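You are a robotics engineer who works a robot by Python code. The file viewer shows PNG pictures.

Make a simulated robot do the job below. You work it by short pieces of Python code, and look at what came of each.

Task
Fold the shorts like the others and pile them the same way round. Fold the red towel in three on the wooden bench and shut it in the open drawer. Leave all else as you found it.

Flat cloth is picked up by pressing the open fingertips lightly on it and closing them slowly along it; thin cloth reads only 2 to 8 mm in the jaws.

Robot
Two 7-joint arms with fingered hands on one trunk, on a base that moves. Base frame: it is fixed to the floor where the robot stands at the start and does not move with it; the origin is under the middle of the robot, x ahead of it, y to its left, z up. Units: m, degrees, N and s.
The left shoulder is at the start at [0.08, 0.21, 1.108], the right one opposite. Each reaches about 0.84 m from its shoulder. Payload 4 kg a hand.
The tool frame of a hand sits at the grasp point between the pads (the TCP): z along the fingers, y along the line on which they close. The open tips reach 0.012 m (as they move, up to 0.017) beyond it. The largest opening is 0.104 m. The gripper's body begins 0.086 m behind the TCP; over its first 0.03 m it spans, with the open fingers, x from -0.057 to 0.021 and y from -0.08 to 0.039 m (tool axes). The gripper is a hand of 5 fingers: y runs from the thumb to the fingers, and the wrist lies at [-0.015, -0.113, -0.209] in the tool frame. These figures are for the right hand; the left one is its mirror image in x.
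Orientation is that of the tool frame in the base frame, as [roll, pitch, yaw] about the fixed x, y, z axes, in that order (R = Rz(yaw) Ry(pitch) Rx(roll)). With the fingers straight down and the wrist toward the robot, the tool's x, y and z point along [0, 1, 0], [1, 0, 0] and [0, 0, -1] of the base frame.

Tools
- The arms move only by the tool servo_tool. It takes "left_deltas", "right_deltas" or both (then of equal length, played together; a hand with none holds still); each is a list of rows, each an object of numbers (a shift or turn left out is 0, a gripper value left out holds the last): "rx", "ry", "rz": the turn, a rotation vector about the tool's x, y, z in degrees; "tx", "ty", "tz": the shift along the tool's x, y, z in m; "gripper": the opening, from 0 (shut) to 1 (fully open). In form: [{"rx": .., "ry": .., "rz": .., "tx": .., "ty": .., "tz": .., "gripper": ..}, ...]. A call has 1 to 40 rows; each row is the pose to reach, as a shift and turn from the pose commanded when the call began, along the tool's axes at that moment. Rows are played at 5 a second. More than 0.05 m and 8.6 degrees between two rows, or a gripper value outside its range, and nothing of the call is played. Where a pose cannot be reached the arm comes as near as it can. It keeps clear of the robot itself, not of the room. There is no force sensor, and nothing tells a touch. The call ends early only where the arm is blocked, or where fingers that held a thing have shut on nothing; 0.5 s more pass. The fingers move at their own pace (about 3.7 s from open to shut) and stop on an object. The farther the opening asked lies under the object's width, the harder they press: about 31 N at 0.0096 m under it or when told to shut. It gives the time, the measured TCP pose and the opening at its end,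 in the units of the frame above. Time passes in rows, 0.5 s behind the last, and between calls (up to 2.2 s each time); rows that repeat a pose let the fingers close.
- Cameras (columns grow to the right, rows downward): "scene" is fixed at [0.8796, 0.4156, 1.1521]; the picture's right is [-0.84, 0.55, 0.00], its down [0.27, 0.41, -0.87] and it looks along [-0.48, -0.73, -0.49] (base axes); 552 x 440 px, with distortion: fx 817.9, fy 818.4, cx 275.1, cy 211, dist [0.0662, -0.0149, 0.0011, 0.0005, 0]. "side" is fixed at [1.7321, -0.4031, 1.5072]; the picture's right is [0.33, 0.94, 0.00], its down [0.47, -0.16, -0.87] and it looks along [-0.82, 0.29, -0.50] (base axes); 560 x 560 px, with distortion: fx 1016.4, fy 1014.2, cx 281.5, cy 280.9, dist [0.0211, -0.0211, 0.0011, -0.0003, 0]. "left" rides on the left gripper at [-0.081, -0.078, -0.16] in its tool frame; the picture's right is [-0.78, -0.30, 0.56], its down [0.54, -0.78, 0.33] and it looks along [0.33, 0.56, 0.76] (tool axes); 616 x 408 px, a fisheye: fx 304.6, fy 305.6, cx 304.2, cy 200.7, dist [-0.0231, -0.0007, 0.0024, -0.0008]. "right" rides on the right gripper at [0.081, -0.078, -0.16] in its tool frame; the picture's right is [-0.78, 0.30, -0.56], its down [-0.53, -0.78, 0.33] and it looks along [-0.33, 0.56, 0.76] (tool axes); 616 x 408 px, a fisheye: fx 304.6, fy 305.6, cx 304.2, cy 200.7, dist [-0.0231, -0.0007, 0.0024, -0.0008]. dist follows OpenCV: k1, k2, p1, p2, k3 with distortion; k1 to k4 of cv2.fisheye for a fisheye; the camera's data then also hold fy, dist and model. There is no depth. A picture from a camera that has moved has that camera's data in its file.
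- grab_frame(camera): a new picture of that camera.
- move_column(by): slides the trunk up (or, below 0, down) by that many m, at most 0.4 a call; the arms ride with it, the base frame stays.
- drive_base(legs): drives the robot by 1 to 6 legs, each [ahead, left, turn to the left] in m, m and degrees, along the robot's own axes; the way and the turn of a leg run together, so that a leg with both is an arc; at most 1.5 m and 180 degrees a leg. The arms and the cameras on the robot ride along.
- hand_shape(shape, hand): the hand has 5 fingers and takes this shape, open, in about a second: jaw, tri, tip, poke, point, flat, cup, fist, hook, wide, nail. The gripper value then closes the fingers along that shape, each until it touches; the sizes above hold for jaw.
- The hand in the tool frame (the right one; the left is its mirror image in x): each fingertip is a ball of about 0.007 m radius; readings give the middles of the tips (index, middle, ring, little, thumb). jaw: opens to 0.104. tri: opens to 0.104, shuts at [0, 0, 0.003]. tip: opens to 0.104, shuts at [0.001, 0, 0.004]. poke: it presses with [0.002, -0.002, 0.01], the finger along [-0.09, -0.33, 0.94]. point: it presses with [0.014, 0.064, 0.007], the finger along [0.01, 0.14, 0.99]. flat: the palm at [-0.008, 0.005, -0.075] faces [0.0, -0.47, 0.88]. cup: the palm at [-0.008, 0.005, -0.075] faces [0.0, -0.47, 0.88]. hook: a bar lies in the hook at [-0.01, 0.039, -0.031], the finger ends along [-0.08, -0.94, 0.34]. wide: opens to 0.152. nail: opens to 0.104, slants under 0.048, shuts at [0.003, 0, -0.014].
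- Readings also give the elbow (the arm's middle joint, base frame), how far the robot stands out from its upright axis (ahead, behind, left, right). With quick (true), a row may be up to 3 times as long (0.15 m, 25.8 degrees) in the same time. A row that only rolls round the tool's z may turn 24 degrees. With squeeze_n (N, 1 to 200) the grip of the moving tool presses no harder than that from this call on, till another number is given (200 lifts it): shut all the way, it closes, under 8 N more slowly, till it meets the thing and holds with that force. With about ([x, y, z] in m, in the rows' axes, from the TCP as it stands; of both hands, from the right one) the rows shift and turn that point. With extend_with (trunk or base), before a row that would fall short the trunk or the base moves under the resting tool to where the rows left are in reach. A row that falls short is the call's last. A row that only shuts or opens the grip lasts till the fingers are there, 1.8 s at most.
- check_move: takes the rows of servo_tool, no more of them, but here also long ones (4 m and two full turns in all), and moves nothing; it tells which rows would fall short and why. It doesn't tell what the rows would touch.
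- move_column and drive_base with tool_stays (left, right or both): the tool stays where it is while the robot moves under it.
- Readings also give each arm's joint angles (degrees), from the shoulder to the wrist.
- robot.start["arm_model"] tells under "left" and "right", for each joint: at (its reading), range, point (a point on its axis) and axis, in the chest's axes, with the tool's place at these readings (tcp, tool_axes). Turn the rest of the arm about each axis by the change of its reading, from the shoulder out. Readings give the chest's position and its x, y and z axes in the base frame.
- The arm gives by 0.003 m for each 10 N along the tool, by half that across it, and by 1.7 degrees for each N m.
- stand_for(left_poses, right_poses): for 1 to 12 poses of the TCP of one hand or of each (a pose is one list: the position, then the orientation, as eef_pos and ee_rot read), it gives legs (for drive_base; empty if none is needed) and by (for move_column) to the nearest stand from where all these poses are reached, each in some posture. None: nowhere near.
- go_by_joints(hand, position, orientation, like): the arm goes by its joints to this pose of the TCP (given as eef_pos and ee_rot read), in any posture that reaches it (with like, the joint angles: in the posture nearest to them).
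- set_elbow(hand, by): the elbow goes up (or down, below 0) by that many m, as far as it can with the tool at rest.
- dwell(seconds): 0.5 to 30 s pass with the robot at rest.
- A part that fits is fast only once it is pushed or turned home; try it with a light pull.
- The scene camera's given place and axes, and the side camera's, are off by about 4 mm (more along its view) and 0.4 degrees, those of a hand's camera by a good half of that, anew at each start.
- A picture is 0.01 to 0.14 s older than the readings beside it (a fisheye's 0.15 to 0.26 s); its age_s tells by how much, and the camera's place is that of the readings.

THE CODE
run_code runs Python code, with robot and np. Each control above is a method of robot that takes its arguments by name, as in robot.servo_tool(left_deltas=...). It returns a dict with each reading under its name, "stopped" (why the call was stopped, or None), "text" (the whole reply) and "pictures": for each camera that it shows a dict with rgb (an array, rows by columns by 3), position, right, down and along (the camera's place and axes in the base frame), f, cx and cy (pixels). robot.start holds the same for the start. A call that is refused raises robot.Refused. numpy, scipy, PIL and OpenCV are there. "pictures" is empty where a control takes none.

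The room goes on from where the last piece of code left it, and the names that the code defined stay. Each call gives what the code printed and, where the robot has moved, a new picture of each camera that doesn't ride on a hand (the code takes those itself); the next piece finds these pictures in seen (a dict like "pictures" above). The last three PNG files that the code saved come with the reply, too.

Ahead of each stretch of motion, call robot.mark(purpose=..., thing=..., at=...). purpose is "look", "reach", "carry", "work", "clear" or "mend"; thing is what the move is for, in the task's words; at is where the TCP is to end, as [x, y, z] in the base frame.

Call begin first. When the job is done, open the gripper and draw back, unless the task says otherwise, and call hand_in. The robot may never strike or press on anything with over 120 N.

Request:
begin()

```text
The code runs in /workdir/runs/start0.
t: 0.0
left_eef_pos: [0.4526, 0.136, 0.8957]
left_ee_rot: [-179.9, 0.0, 90.0]
left_width: 0.1036
left_shape: jaw
left_fingertips: [[-0.0064, 0.058, 0.0033], [0.0103, 0.0589, 0.0031], [0.0285, 0.0598, 0.0003], [0.0431, 0.0573, -0.0193], [0.0, -0.0596, 0.0018]]
left_joint angles: [-63.2, 50.6, 62.7, 120.4, -40.2, -97.3, -28.4]
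left_elbow: [0.166, 0.0, 0.91]
right_eef_pos: [0.5271, -0.2992, 0.8878]
right_ee_rot: [-180.0, 0.0, 89.9]
right_width: 0.1036
right_shape: jaw
right_fingertips: [[0.0061, 0.0578, 0.0027], [-0.0124, 0.0593, 0.0041], [-0.0279, 0.0589, 0.0011], [-0.0429, 0.0568, -0.0193], [-0.0001, -0.0593, 0.0022]]
right_joint angles: [41.4, 41.9, -31.8, 101.9, 26.4, -98.2, 4.0]
right_elbow: [0.214, -0.342, 0.873]
trunk travel left (down, up): [-0.483, 0.357]
robot x, y, heading: [-0.0012, -0.0021, -0.0]
stands out: [0.6, 0.27, 0.3, 0.4]
chest position: [0.0026, -0.0011, 1.1078]
chest axes: [[1.0, 0.0, -0.0023], [0.0, 1.0, 0.001], [0.0023, -0.001, 1.0]]
at 0 s; pictures: scene, side
```

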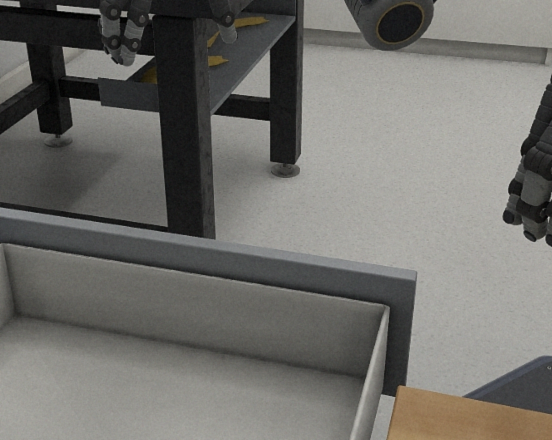

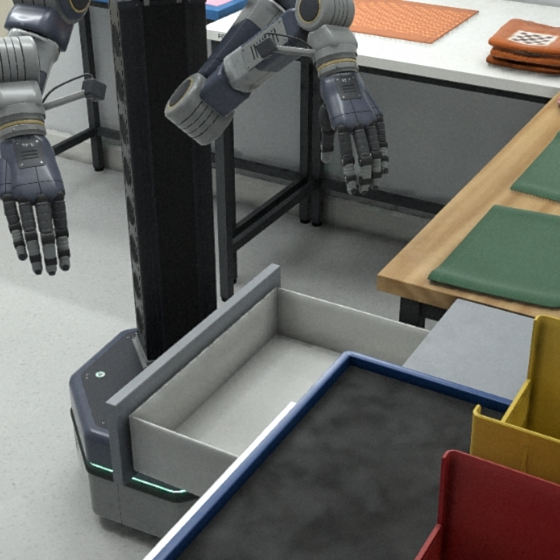

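```python
from PIL import Image
import json
print({k:v for k,v in robot.start.items() if k not in('pictures','text')})
for c in ['left','right']:
    r=robot.grab_frame(camera=c)
    p=r['pictures'][c]
    print({k:v for k,v in p.items() if k!='rgb'})
    Image.fromarray(p['rgb']).resize((1232,816),Image.LANCZOS).save(f'{c}.png')
```

```text
{'stopped': None, 't': 0.0, 'left_eef_pos': [0.4526, 0.136, 0.8957], 'left_ee_rot': [-179.9, 0.0, 90.0], 'left_width': 0.1036, 'left_shape': 'jaw', 'left_fingertips': [[-0.0064, 0.058, 0.0033], [0.0103, 0.0589, 0.0031], [0.0285, 0.0598, 0.0003], [0.0431, 0.0573, -0.0193], [0.0, -0.0596, 0.0018]], 'left_joint angles': [-63.2, 50.6, 62.7, 120.4, -40.2, -97.3, -28.4], 'left_elbow': [0.166, 0.0, 0.91], 'right_eef_pos': [0.5271, -0.2992, 0.8878], 'right_ee_rot': [-180.0, 0.0, 89.9], 'right_width': 0.1036, 'right_shape': 'jaw', 'right_fingertips': [[0.0061, 0.0578, 0.0027], [-0.0124, 0.0593, 0.0041], [-0.0279, 0.0589, 0.0011], [-0.0429, 0.0568, -0.0193], [-0.0001, -0.0593, 0.0022]], 'right_joint angles': [41.4, 41.9, -31.8, 101.9, 26.4, -98.2, 4.0], 'right_elbow': [0.214, -0.342, 0.873], 'trunk travel left (down, up)': [-0.483, 0.357], 'robot x, y, heading': [-0.0012, -0.0021, -0.0], 'stands out': [0.6, 0.27, 0.3, 0.4], 'chest position': [0.0026, -0.0011, 1.1078], 'chest axes': [[1.0, 0.0, -0.0023], [0.0, 1.0, 0.001], [0.0023, -0.001, 1.0]], 'arm_model': {'left': {'at': [-63.19, 50.58, 62.72, 120.43, -40.22, -97.27, -28.36], 'range': [[-107.0, 107.0], [-66.0, 124.0], [-147.0, 147.0], [2.0, 147.0], [-164.0, 164.0], [-115.0, 115.0], [-172.0, 172.0]], 'point': [[0.0773, 0.2112, 0.0701], [0.0774, 0.2111, 0.0001], [0.1089, 0.149, -0.0569], [0.1639, 0.0013, -0.1971], [0.208, 0.057, -0.1295], [0.3343, 0.1532, -0.0014], [0.3766, 0.1531, -0.0572]],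 'axis': [[-0.0023, 0.001, 1.0], [-0.8925, -0.451, -0.0016], [-0.3499, 0.6901, 0.6334], [-0.1562, -0.7097, 0.687], [-0.6191, -0.4716, -0.6279], [0.3777, -0.8799, 0.2883], [-0.6046, 0.0015, 0.7965]], 'slides': [False, False, False, False, False, False, False], 'tcp': [0.4485, 0.1379, -0.2102], 'tool_axes': [[0.0008, 1.0, -0.0013], [1.0, -0.0007, 0.0035], [0.0035, -0.0013, -1.0]]}, 'right': {'at': [41.4, 41.91, -31.78, 101.94, 26.42, -98.19, 4.0], 'range': [[-107.0, 107.0], [-66.0, 124.0], [-147.0, 147.0], [2.0, 147.0], [-164.0, 164.0], [-115.0, 115.0], [-172.0, 172.0]], 'point': [[0.0773, -0.2088, 0.0705], [0.0774, -0.2089, 0.0005], [0.1227, -0.2487, -0.0663], [0.2119, -0.3411, -0.2337], [0.2658, -0.3257, -0.1532], [0.4085, -0.3116, -0.0082], [0.4509, -0.3118, -0.0639]], 'axis': [[0.0023, -0.001, -1.0], [-0.6612, -0.7502, -0.0008], [0.5028, -0.4425, -0.7425], [-0.269, -0.8965, 0.3521], [0.6996, 0.0694, 0.7111], [0.0536, -0.9976, 0.0446], [0.6055, -0.003, -0.7958]], 'slides': [False, False, False, False, False, False, False], 'tcp': [0.523, -0.2973, -0.2169], 'tool_axes': [[0.0019, 1.0, -0.0024], [1.0, -0.0019, 0.0046], [0.0046, -0.0024, -1.0]]}}}
{'position': array([0.374 , 0.0549, 1.0552]), 'right': array([-0.2984, -0.7749, -0.5572]), 'down': array([-0.776 ,  0.5368, -0.3312]), 'along': array([ 0.5558,  0.3335, -0.7615]), 'f': 304.6, 'cx': 304.2, 'cy': 200.7, 'fy': 305.6, 'dist': array([-0.0231, -0.0007,  0.0024, -0.0008]), 'model': 'fisheye', 'age_s': 0.214}
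{'position': array([ 0.4496, -0.2181,  1.0491]), 'right': array([ 0.2935, -0.777 ,  0.5569]), 'down': array([-0.7786, -0.5323, -0.3323]), 'along': array([ 0.5546, -0.3361, -0.7612]), 'f': 304.6, 'cx': 304.2, 'cy': 200.7, 'fy': 305.6, 'dist': array([-0.0231, -0.0007,  0.0024, -0.0008]), 'model': 'fisheye', 'age_s': 0.165}
at 0 s; pictures: left.png, right.png
```

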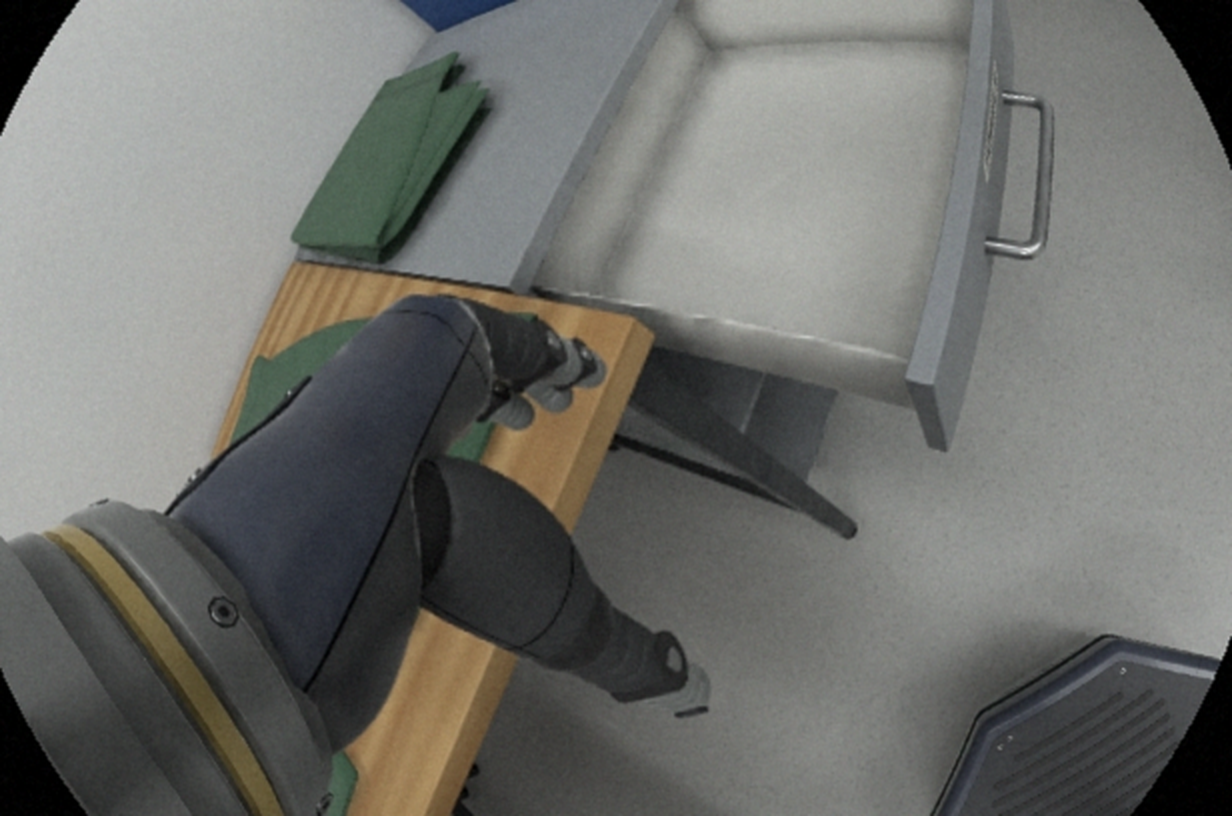

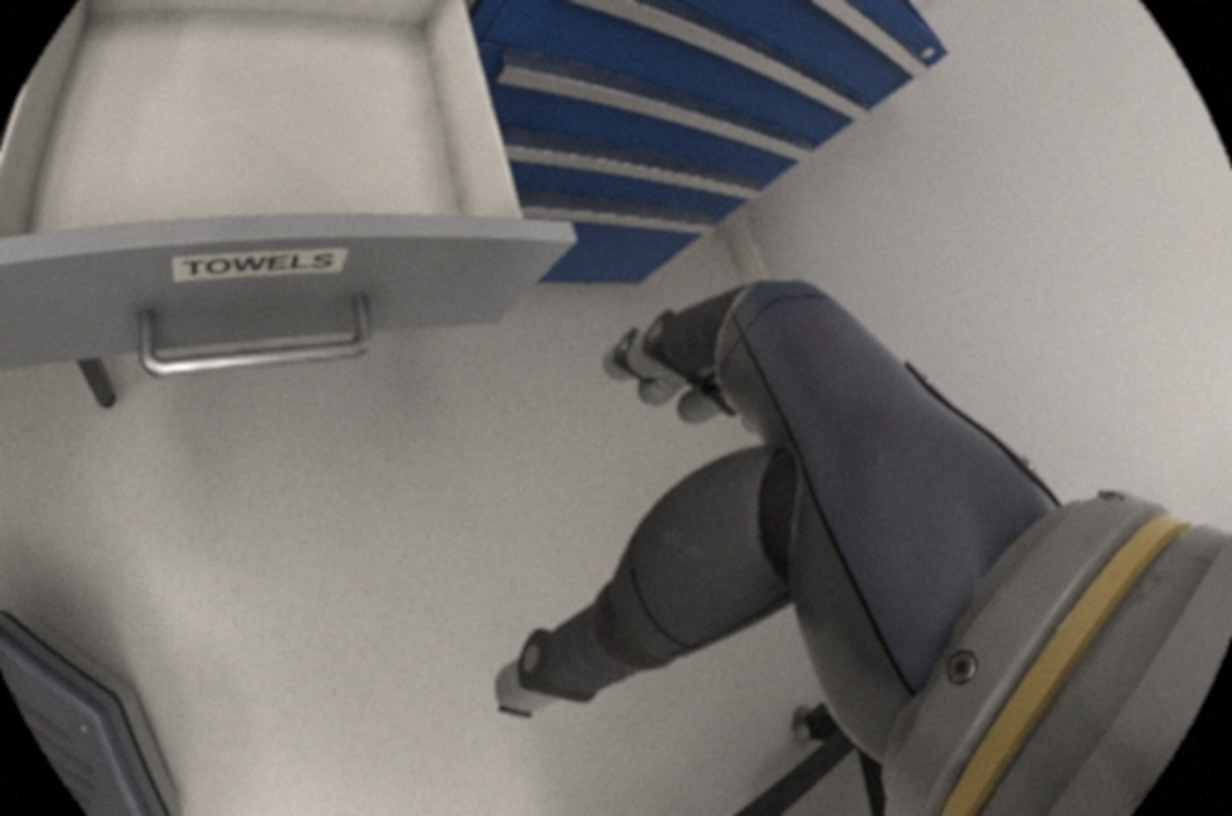

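```python
import cv2
from scipy.spatial.transform import Rotation as Rot
def grab(c):
    return robot.grab_frame(camera=c)['pictures'][c]
def save(p,name,s=2,box=None):
    a=p['rgb'] if isinstance(p,dict) else p
    im=Image.fromarray(a)
    if box: im=im.crop(box)
    im.resize((int(im.width*s),int(im.height*s)),Image.LANCZOS).save(name)
def Kof(p): return np.array([[p['f'],0,p['cx']],[0,p.get('fy',p['f']),p['cy']],[0,0,1.]])
def Rc(p):
    R=np.array([p['right'],p['down'],p['along']],float).T
    U,_,V=np.linalg.svd(R); return U@V
def ray(p,uv):
    uv=np.array(uv,float).reshape(-1,1,2)
    if p.get('model')=='fisheye':
        x=(uv[:,0,0]-p['cx'])/p['f']; y=(uv[:,0,1]-p['cy'])/p['fy']
        td=np.hypot(x,y); t=td.copy(); k=p['dist']
        for _ in range(20):
            t=td/(1+k[0]*t**2+k[1]*t**4+k[2]*t**6+k[3]*t**8)
        s=np.sin(t)/np.maximum(td,1e-9)
        d=np.stack([x*s,y*s,np.cos(t)],1)
    else:
        n=cv2.undistortPoints(uv,Kof(p),np.array(p['dist'],float))[:,0]
        d=np.c_[n,np.ones(len(n))]; d/=np.linalg.norm(d,axis=1)[:,None]
    return d@Rc(p).T
def onz(p,uv,z):
    d=ray(p,uv); o=np.array(p['position'])
    return o+d*((z-o[2])/d[:,2])[:,None]
def proj(p,X):
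    X=np.array(X,float).reshape(-1,3)
    c=(X-np.array(p['position']))@Rc(p)
    if p.get('model')=='fisheye':
        r=np.hypot(c[:,0],c[:,1]); t=np.arctan2(r,c[:,2]); k=p['dist']
        td=t*(1+k[0]*t**2+k[1]*t**4+k[2]*t**6+k[3]*t**8)
        s=td/np.maximum(r,1e-9)
        return np.c_[p['f']*c[:,0]*s+p['cx'],p['fy']*c[:,1]*s+p['cy']]
    k=p['dist']; x=c[:,0]/c[:,2]; y=c[:,1]/c[:,2]; r2=x*x+y*y
    g=1+k[0]*r2+k[1]*r2**2+k[4]*r2**3
    xd=x*g+2*k[2]*x*y+k[3]*(r2+2*x*x); yd=y*g+k[2]*(r2+2*y*y)+2*k[3]*x*y
    out=np.c_[p['f']*xd+p['cx'],p['fy']*yd+p['cy']]
    out[(c[:,2]<=0)|(r2>1)]=-1e4
    return out
def tri(obs):
    A=np.zeros((3,3));b=np.zeros(3);L=[]
    for p,uv in obs:
        d=ray(p,uv)[0];o=np.array(p['position']);M=np.eye(3)-np.outer(d,d);A+=M;b+=M@o;L.append((M,o))
    X=np.linalg.solve(A,b)
    return X.round(4),[round(float(np.linalg.norm(M@(X-o))),4) for M,o in L]
def top(p,z,xr,yr,res=0.002,name=None,grid=0.1):
    # top view: up = +x, left = +y
    xs=np.arange(xr[1],xr[0],-res); ys=np.arange(yr[1],yr[0],-res)
    X,Y=np.meshgrid(xs,ys,indexing='ij')
    uv=proj(p,np.c_[X.ravel(),Y.ravel(),np.full(X.size,z)]).astype(np.float32)
    im=cv2.remap(p['rgb'],uv[:,0].reshape(X.shape),uv[:,1].reshape(X.shape),cv2.INTER_CUBIC)
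    if grid:
        ov=im.copy()
        for x in np.arange(np.ceil(xr[0]/grid)*grid,xr[1],grid):
            r=int(round((xr[1]-x)/res)); cv2.line(ov,(0,r),(im.shape[1],r),(0,255,255),1)
        for y in np.arange(np.ceil(yr[0]/grid)*grid,yr[1],grid):
            c=int(round((yr[1]-y)/res)); cv2.line(ov,(c,0),(c,im.shape[0]),(0,255,255),1)
        im=cv2.addWeighted(im,0.75,ov,0.25,0)
        for x in np.arange(np.ceil(xr[0]/grid)*grid,xr[1],grid):
            r=int(round((xr[1]-x)/res)); cv2.putText(im,f'{x:.2f}',(0,r-2),0,0.4,(255,255,0),1)
        for y in np.arange(np.ceil(yr[0]/grid)*grid,yr[1],grid):
            c=int(round((yr[1]-y)/res)); cv2.putText(im,f'{y:.2f}',(c+2,10),0,0.4,(255,255,0),1)
    if name: Image.fromarray(im).save(name)
    return im
P0={c:grab(c) for c in ['scene','side','left','right']}
save(P0['side'],'side.png',2); save(P0['side'],'side2.png',4,(200,0,560,200))
print({k:v for k,v in P0['side'].items() if k!='rgb'})
print('bench corner',tri([(P0['side'],(378,276)),(P0['left'],(318,160)),(P0['scene'],(399,386))]))
print('drawer front top L',tri([(P0['side'],(276,264)),(P0['scene'],(417,271)),(P0['left'],(466,192))]))
```

```text
{'position': array([ 1.7321, -0.4031,  1.5072]), 'right': array([0.329 , 0.9443, 0.    ]), 'down': array([ 0.4681, -0.1631, -0.8685]), 'along': array([-0.8201,  0.2857, -0.4957]), 'f': 1016.4, 'cx': 281.5, 'cy': 280.9, 'fy': 1014.2, 'dist': array([ 0.0211, -0.0211,  0.0011, -0.0003,  0.    ]), 'model': 'radial', 'age_s': 0.094}
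bench corner (array([0.5979, 0.1323, 0.803 ]), [0.0035, 0.0033, 0.004])
drawer front top L (array([0.4795, 0.0197, 0.7828]), [0.0048, 0.0042, 0.0037])
at 0 s; pictures: side.png, side2.png
```

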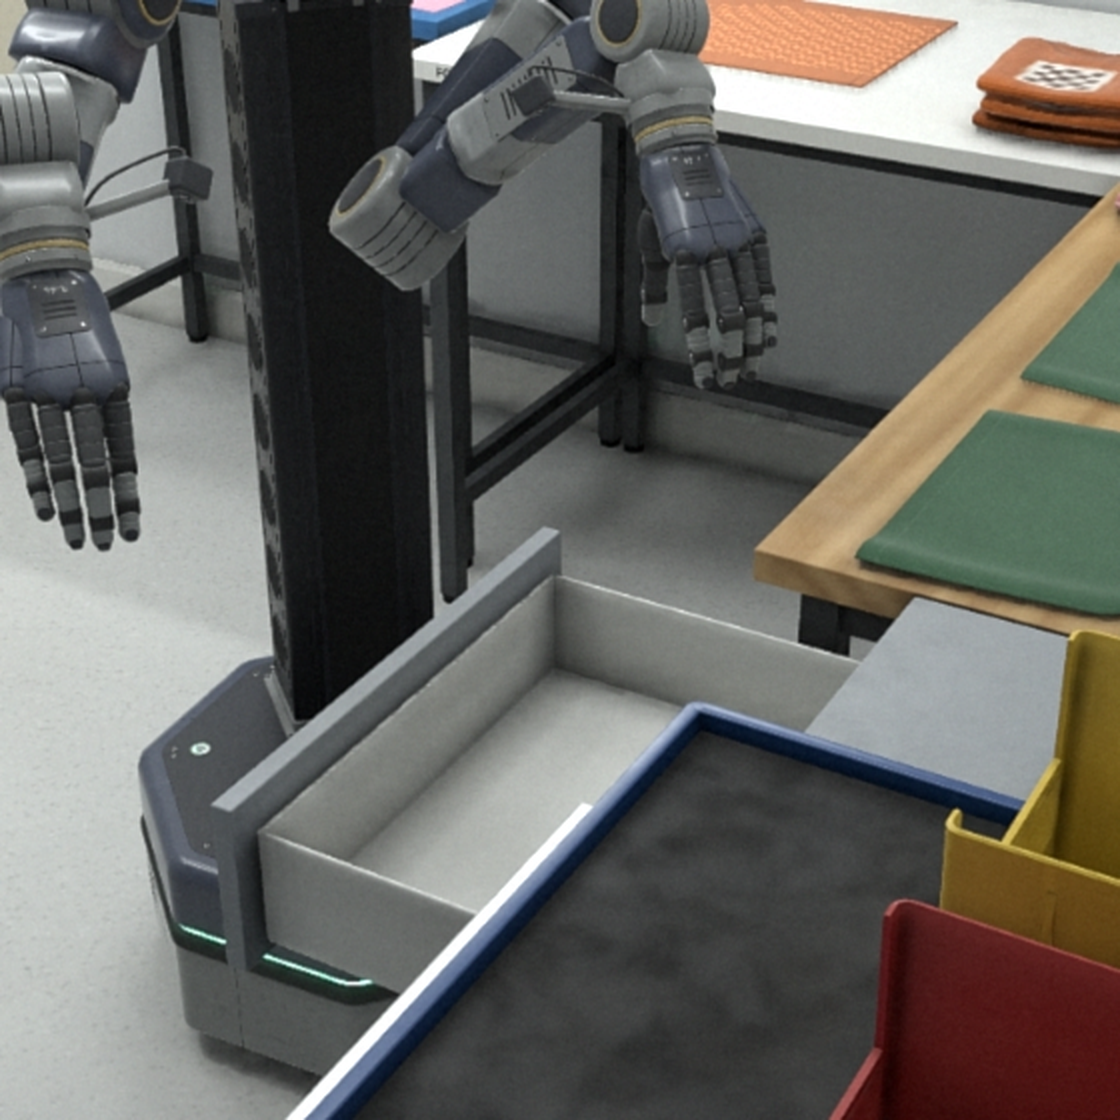

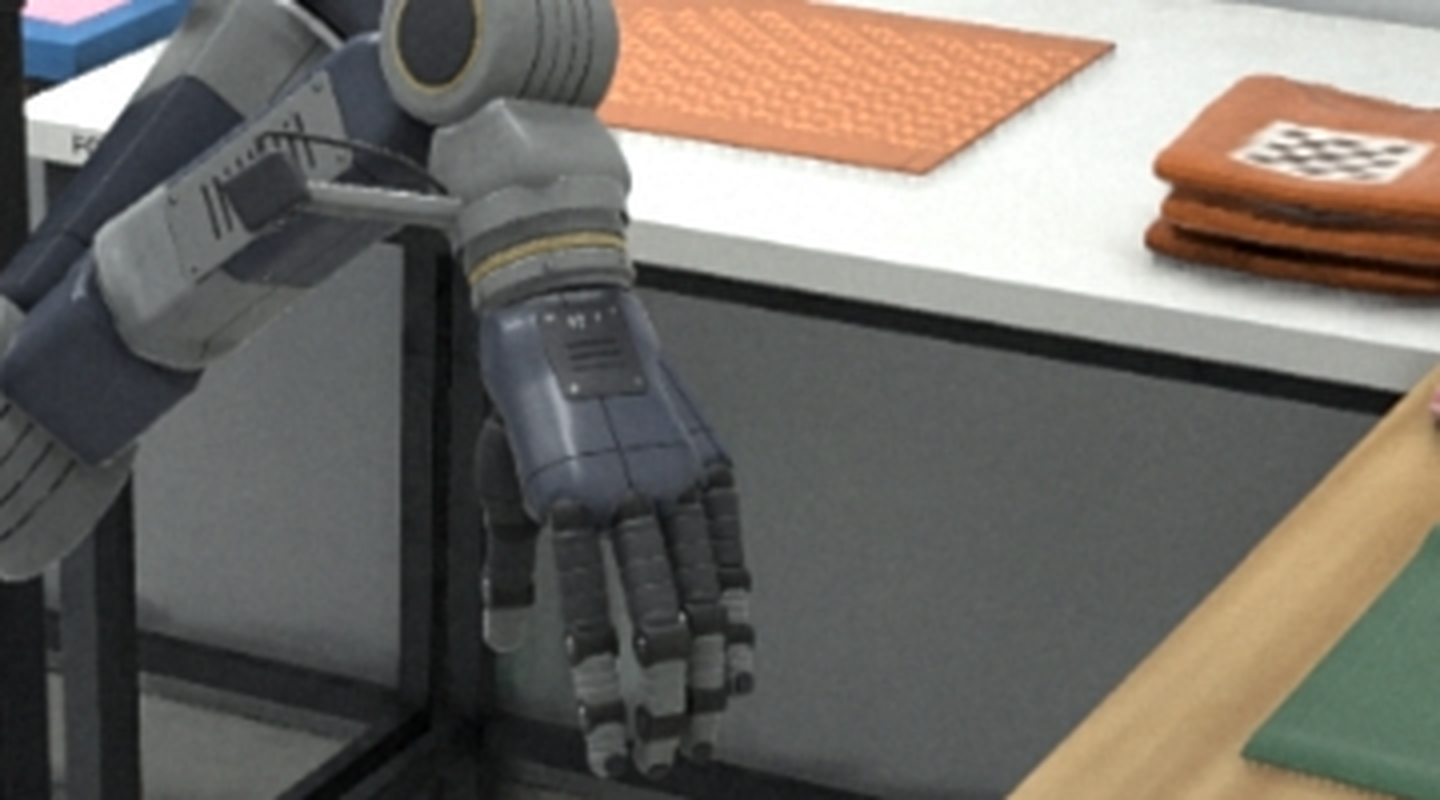

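```python
top(P0['side'],0.803,(-0.8,1.3),(-0.7,1.6),0.0025,'a.png',0.2)
top(P0['left'],0.803,(0.0,1.3),(-0.7,1.2),0.002,'b.png',0.1)
print(onz(P0['side'],[(209,31),(560,87),(431,43),(479,11),(488,62),(378,276),(560,95),(430,278),(495,205),(512,188)],0.803))
print(onz(P0['side'],[(228,299),(305,222),(316,224),(98,170)],0.0))
```

```text
[[-0.66387166  0.243098    0.803     ]
 [-0.01772208  0.82519963  0.803     ]
 [-0.39311427  0.71254127  0.803     ]
 [-0.61017944  0.95951773  0.803     ]
 [-0.2187857   0.76738945  0.803     ]
 [ 0.59855826  0.13584737  0.803     ]
 [ 0.02553589  0.79757883  0.803     ]
 [ 0.62779475  0.20246441  0.803     ]
 [ 0.44684903  0.40811392  0.803     ]
 [ 0.397951    0.46774888  0.803     ]]
[[-0.71237355  0.28421355  0.        ]
 [-1.1103103   0.67005299  0.        ]
 [-1.08429869  0.69931955  0.        ]
 [-1.76786911  0.0978732   0.        ]]
at 0 s; pictures: a.png, b.png
```

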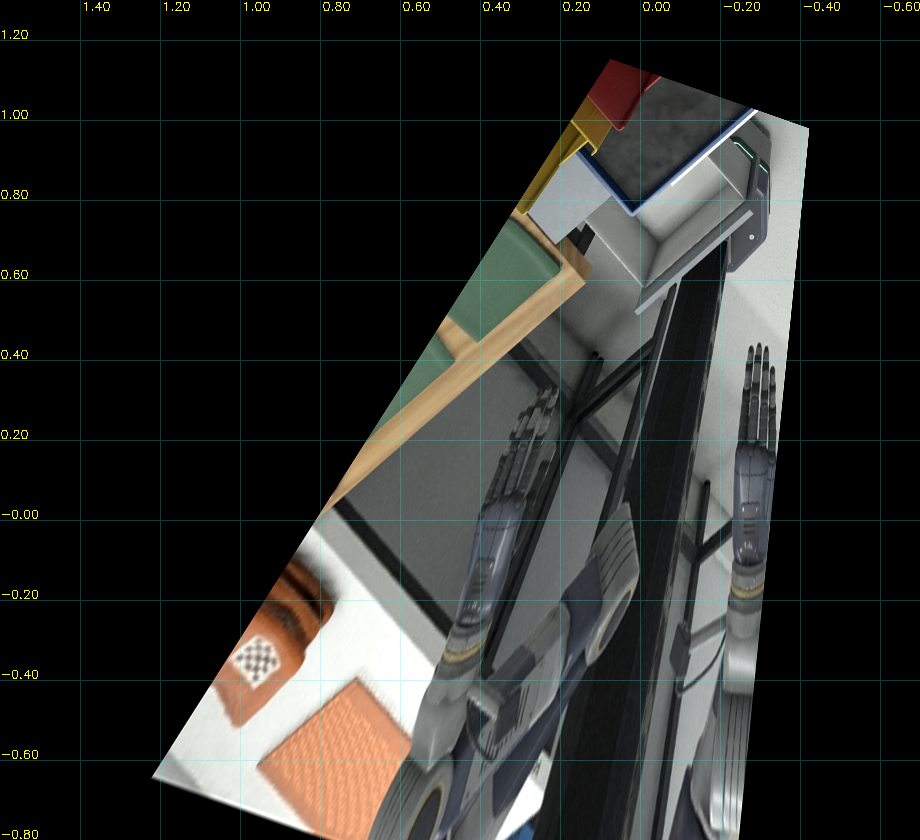

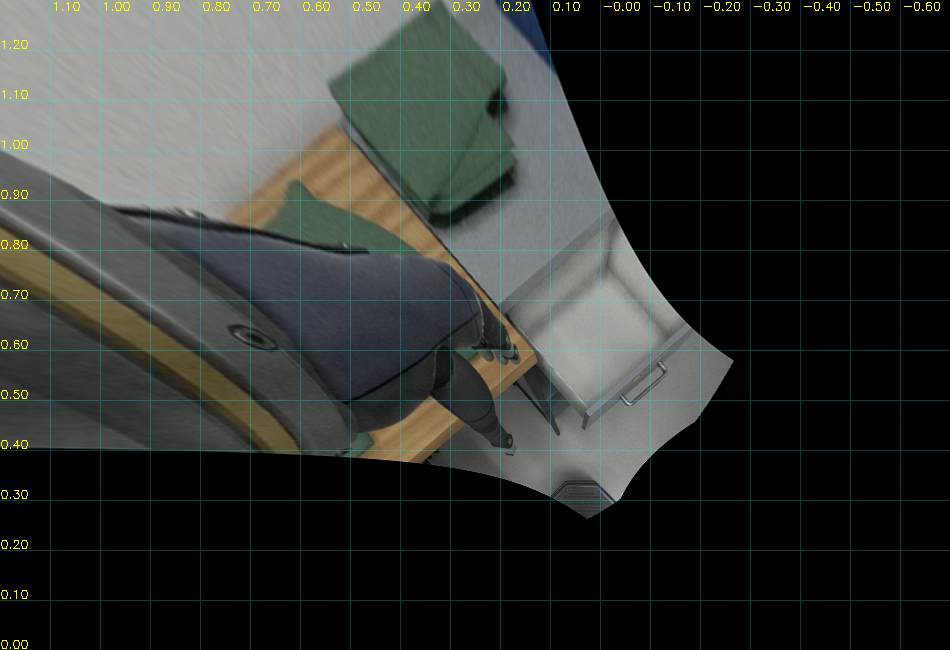

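```python
robot.mark(purpose='look',thing='the wooden bench with the shorts',at=[0.25,0.40,1.2])
r=robot.move_column(by=0.3); print(r['stopped'])
r=robot.drive_base(legs=[[0,0,41]]); print(r['text'])
P1={c:grab(c) for c in ['left','right']}
save(P1['left'],'left.png'); save(P1['right'],'right.png')
```

```text
None
t: 6.7
left_eef_pos: [0.2564, 0.3964, 1.1959]
left_ee_rot: [-179.9, -0.1, 130.5]
left_width: 0.1036
left_shape: jaw
left_fingertips: [[-0.0064, 0.058, 0.0033], [0.0103, 0.0589, 0.0031], [0.0285, 0.0598, 0.0003], [0.0431, 0.0573, -0.0193], [0.0, -0.0596, 0.0018]]
left_joint angles: [-63.3, 50.5, 62.6, 120.5, -40.3, -97.4, -28.3]
left_elbow: [0.126, 0.108, 1.21]
right_eef_pos: [0.5958, 0.1144, 1.1878]
right_ee_rot: [180.0, 0.0, 130.4]
right_width: 0.1036
right_shape: jaw
right_fingertips: [[0.0061, 0.0578, 0.0027], [-0.0124, 0.0593, 0.0041], [-0.0279, 0.0589, 0.0011], [-0.0429, 0.0568, -0.0193], [-0.0001, -0.0593, 0.0022]]
right_joint angles: [41.5, 41.9, -31.8, 102.0, 26.5, -98.3, 4.0]
right_elbow: [0.385, -0.122, 1.1729]
trunk travel left (down, up): [-0.783, 0.057]
robot x, y, heading: [-0.0008, -0.0011, 40.7]
stands out: [0.6, 0.27, 0.3, 0.4]
chest position: [0.0037, 0.0005, 1.4078]
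chest axes: [[0.7603, 0.6496, -0.0022], [-0.6495, 0.7603, 0.0014], [0.0026, 0.0004, 1.0]]
at 7 s; pictures: scene, side, left.png, right.png
```

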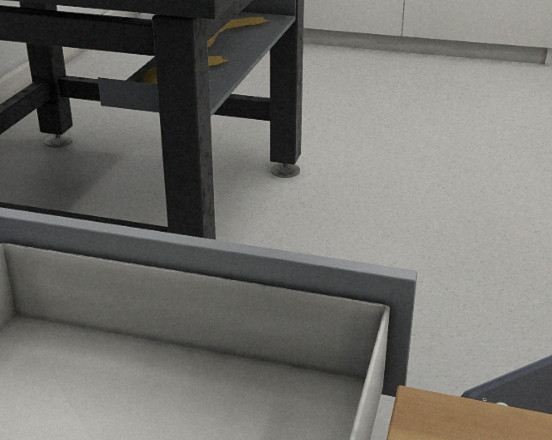

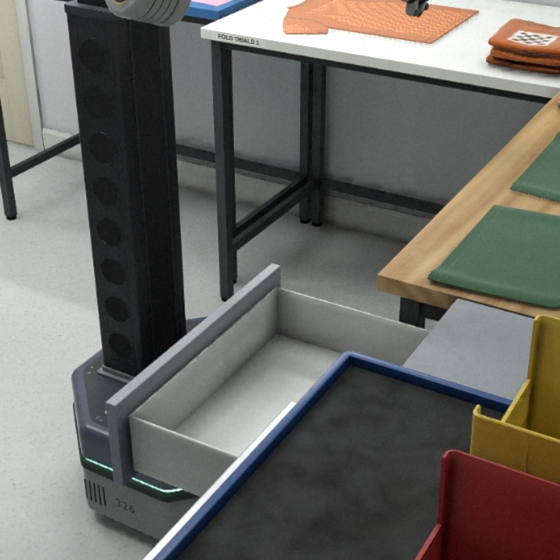

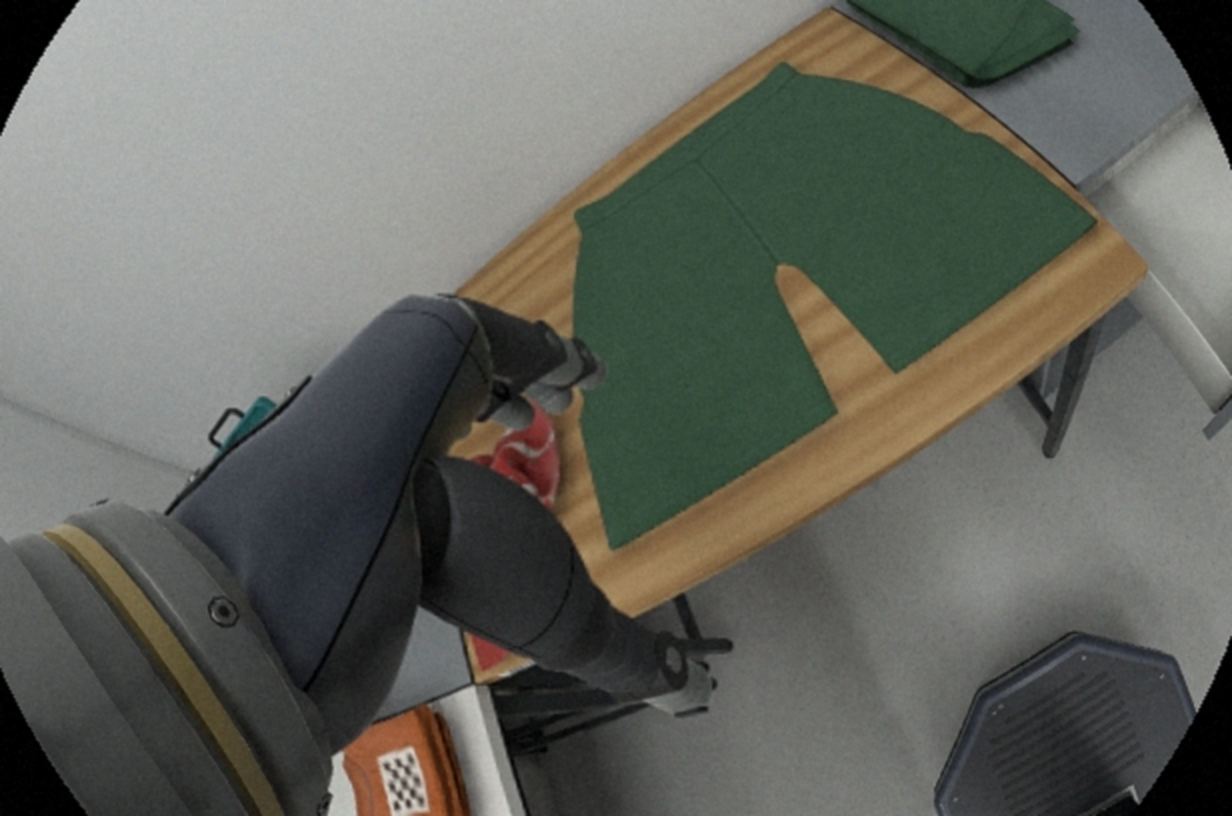

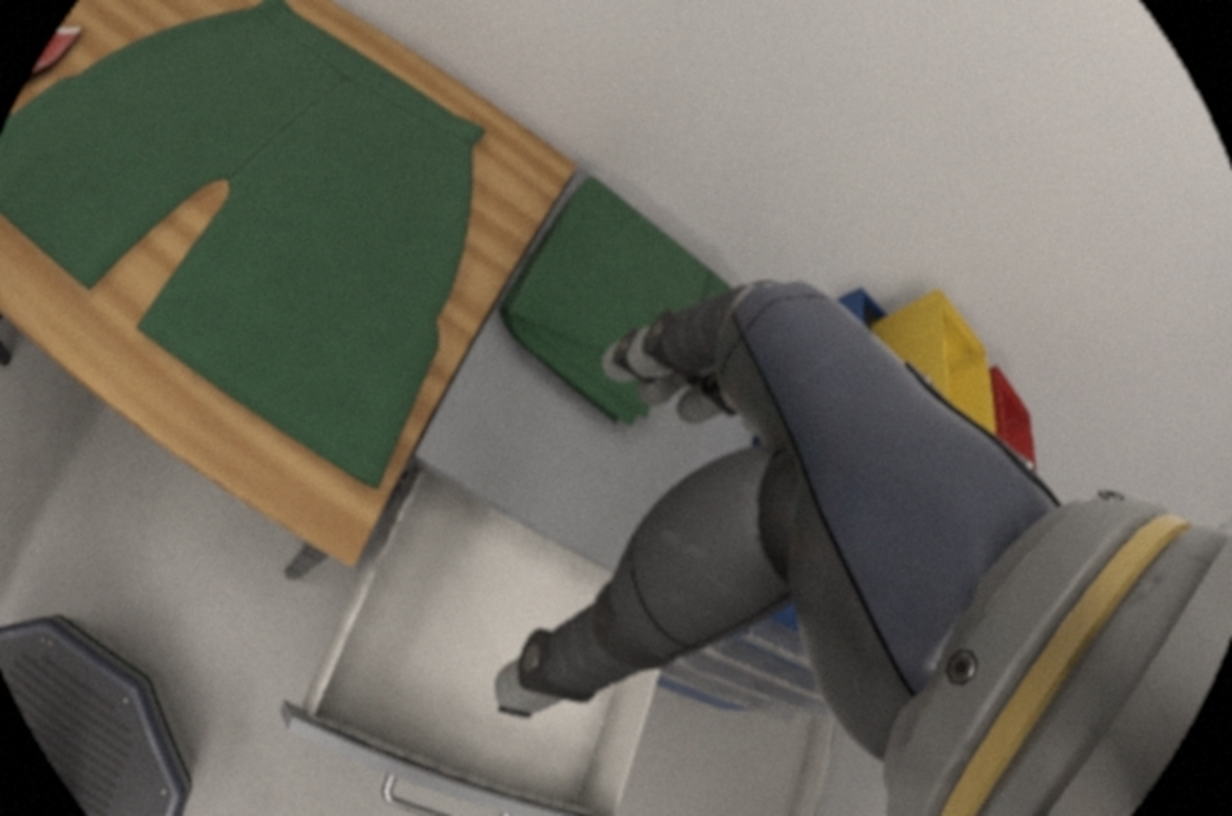

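```python
H=40.9
RW=Rot.from_euler('z',H,degrees=True).as_matrix()   # room->base
def toW(p):
    q=dict(p)
    for k in ['position','right','down','along']: q[k]=RW.T@np.array(p[k],float)
    return q
def gw(c): return toW(grab(c))
W0={c:toW(P0[c]) for c in P0}; W1={c:toW(P1[c]) for c in P1}
L,Rr=W1['left'],W1['right']
for n,a,b in [('bench FR',(1148,268),(356,566)),('bench BR',(832,9),(577,167)),('hem R out',(1097,222),(378,488)),('hem R in',(897,373),(138,327)),('hem L in',(837,411),(92,289)),('crotch',(783,264),(224,180)),('waist R',(784,62),(485,131)),('waist mid',(697,160),(349,79)),('pile FL',(972,80),(503,312))]:
    print(n,tri([(L,np.array(a)/2-0.25),(Rr,np.array(b)/2-0.25)]))
top(L,0.803,(0.3,1.3),(-0.8,0.9),0.0015,'a.png',0.1)
top(Rr,0.803,(0.3,1.3),(-0.9,0.6),0.0015,'b.png',0.1)
```

```text
bench FR (array([ 0.5418, -0.2921,  0.7951]), [0.0011, 0.0011])
bench BR (array([ 1.1488, -0.291 ,  0.803 ]), [0.0055, 0.0055])
hem R out (array([ 0.6131, -0.2778,  0.805 ]), [0.0026, 0.0026])
hem R in (array([0.6107, 0.0018, 0.8079]), [0.0028, 0.0028])
hem L in (array([0.6134, 0.0715, 0.8055]), [0.0022, 0.0022])
crotch (array([0.7852, 0.0337, 0.8222]), [0.0036, 0.0036])
waist R (array([ 1.0865, -0.1568,  0.8125]), [0.003, 0.003])
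waist mid (array([1.0382, 0.0378, 0.798 ]), [0.0035, 0.0035])
pile FL (array([ 0.8417, -0.3015,  0.8284]), [0.0031, 0.0031])
at 7 s; pictures: a.png, b.png
```

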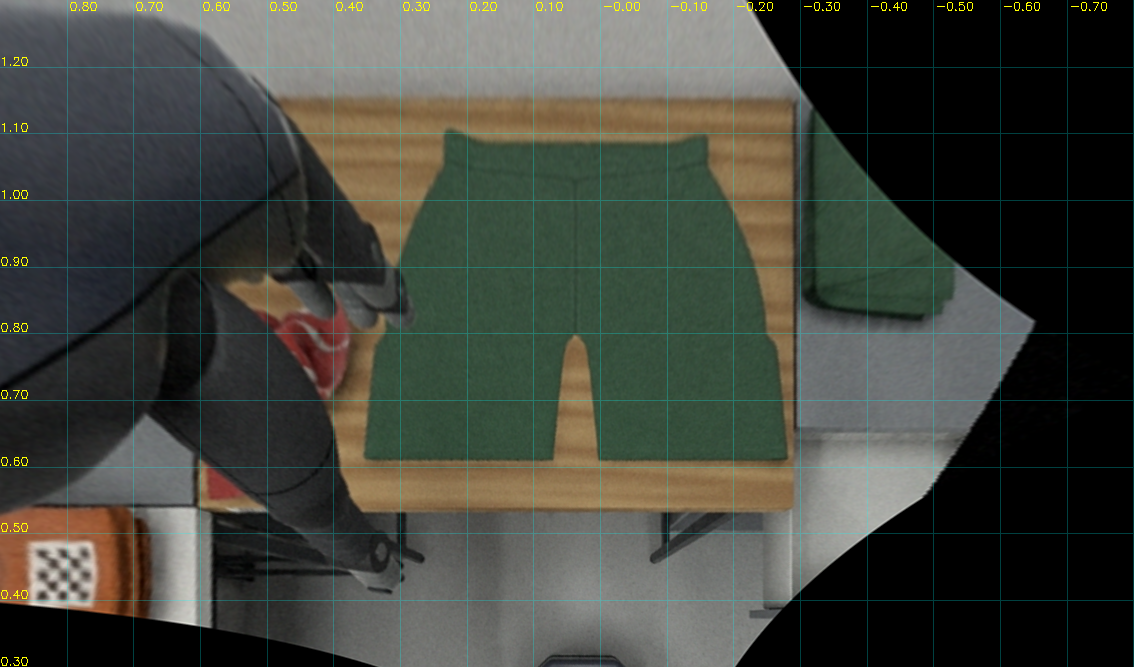

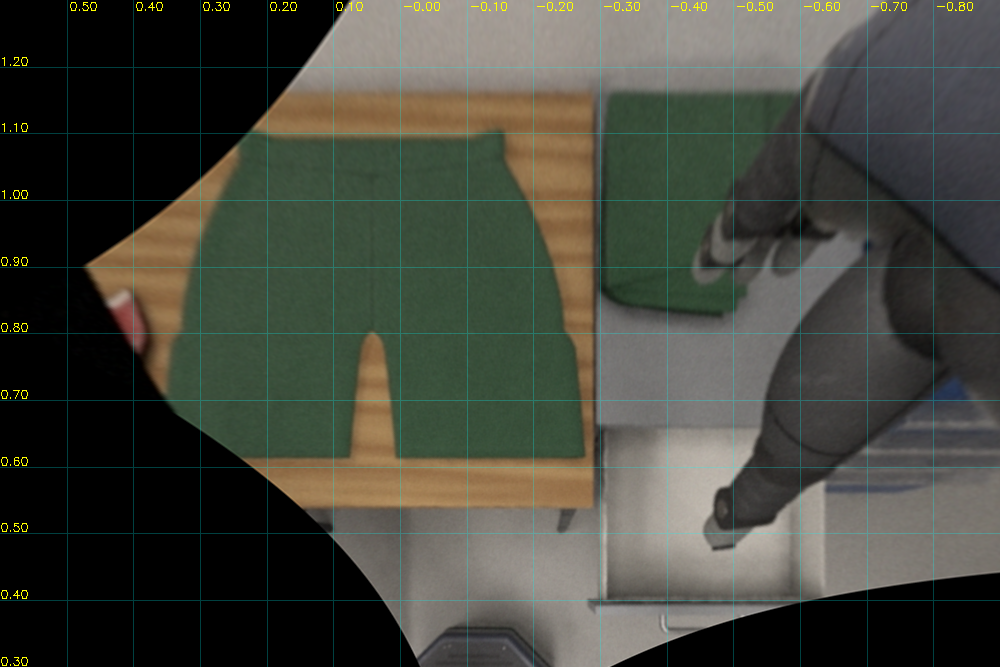

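```python
def enh(a,lo=0,hi=130,g=1.0):
    return (np.clip((a.astype(float)-lo)/(hi-lo),0,1)**g*255).astype(np.uint8)
def grabavg(c,n=6):
    ps=[gw(c) for _ in range(n)]
    p=dict(ps[0]); p['rgb']=np.mean([q['rgb'] for q in ps],0).round().astype(np.uint8); return p
La=grabavg('left'); Ra=grabavg('right')
save(enh(W0['left']['rgb']),'a.png',8,(135,15,255,140))
save(enh(Ra['rgb']),'b.png',7,(240,75,390,225))
save(enh(La['rgb']),'c.png',8,(410,0,550,60))
print(robot.grab_frame(camera='left')['text'])
```

```text
taken
at 7 s; pictures: a.png, b.png, c.png
```

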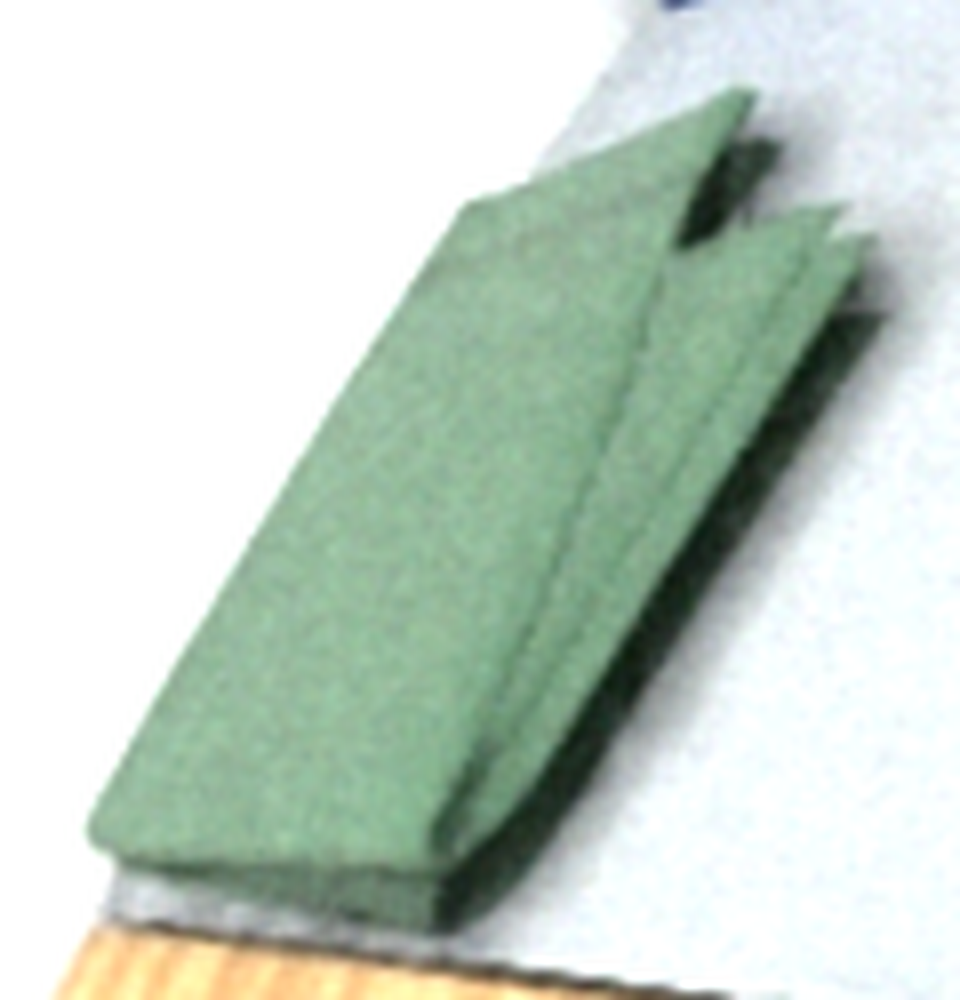

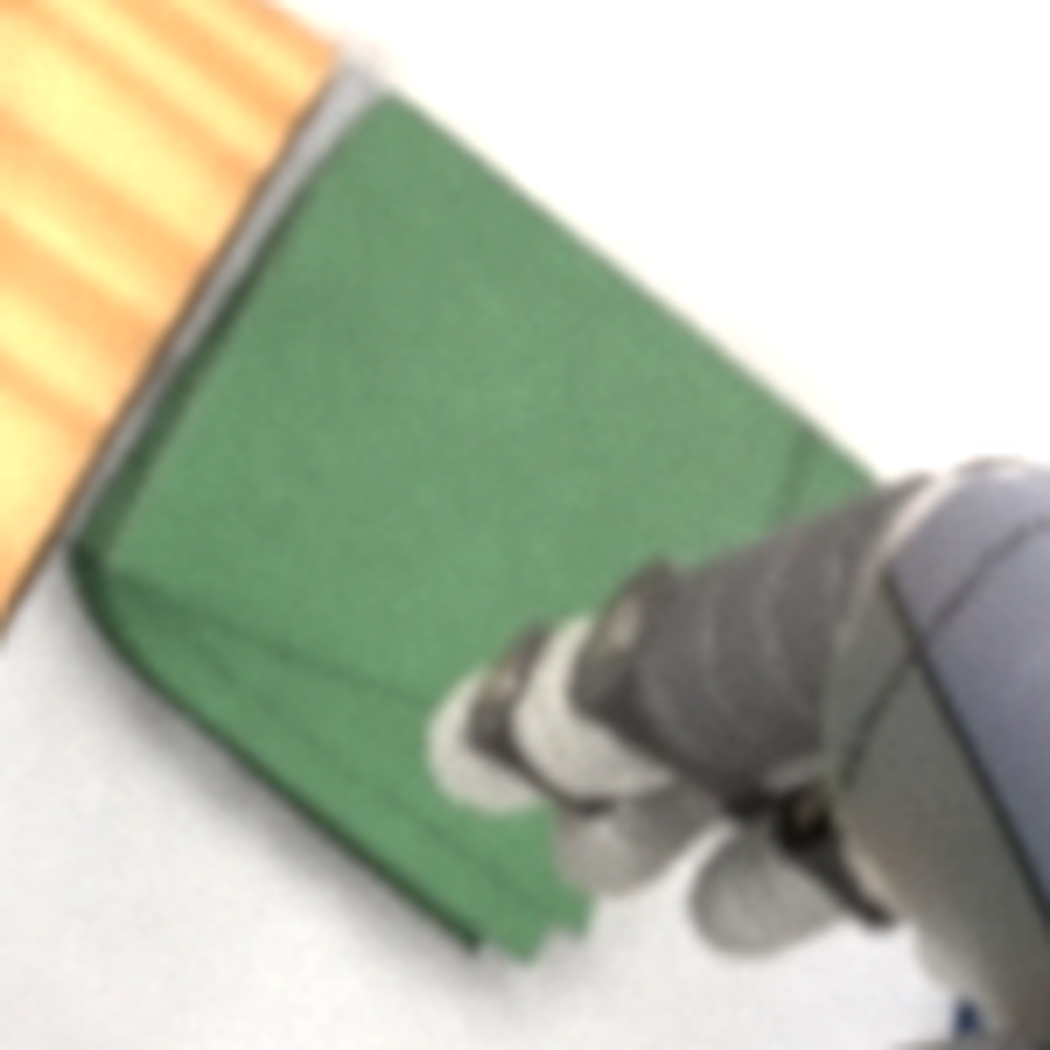

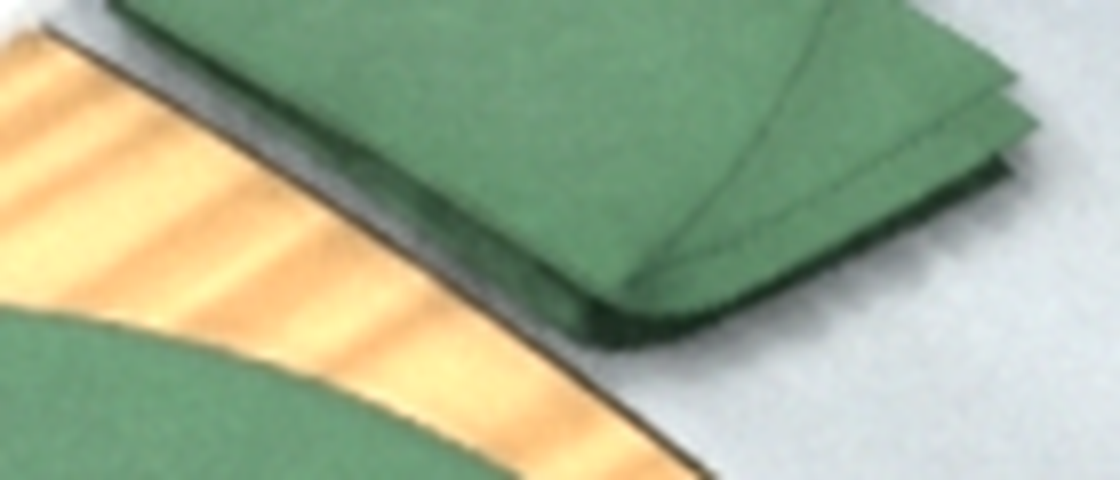

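```python
S1=grabavg('side',8); C1=grabavg('scene',4)
save(S1,'a.png',4,(40,240,320,560))
save(enh(S1['rgb'],0,200),'b.png',6,(370,130,560,340))
save(enh(La['rgb'],0,180),'c.png',3,(200,130,616,408))
```

```text
at 7 s; pictures: a.png, b.png, c.png
```

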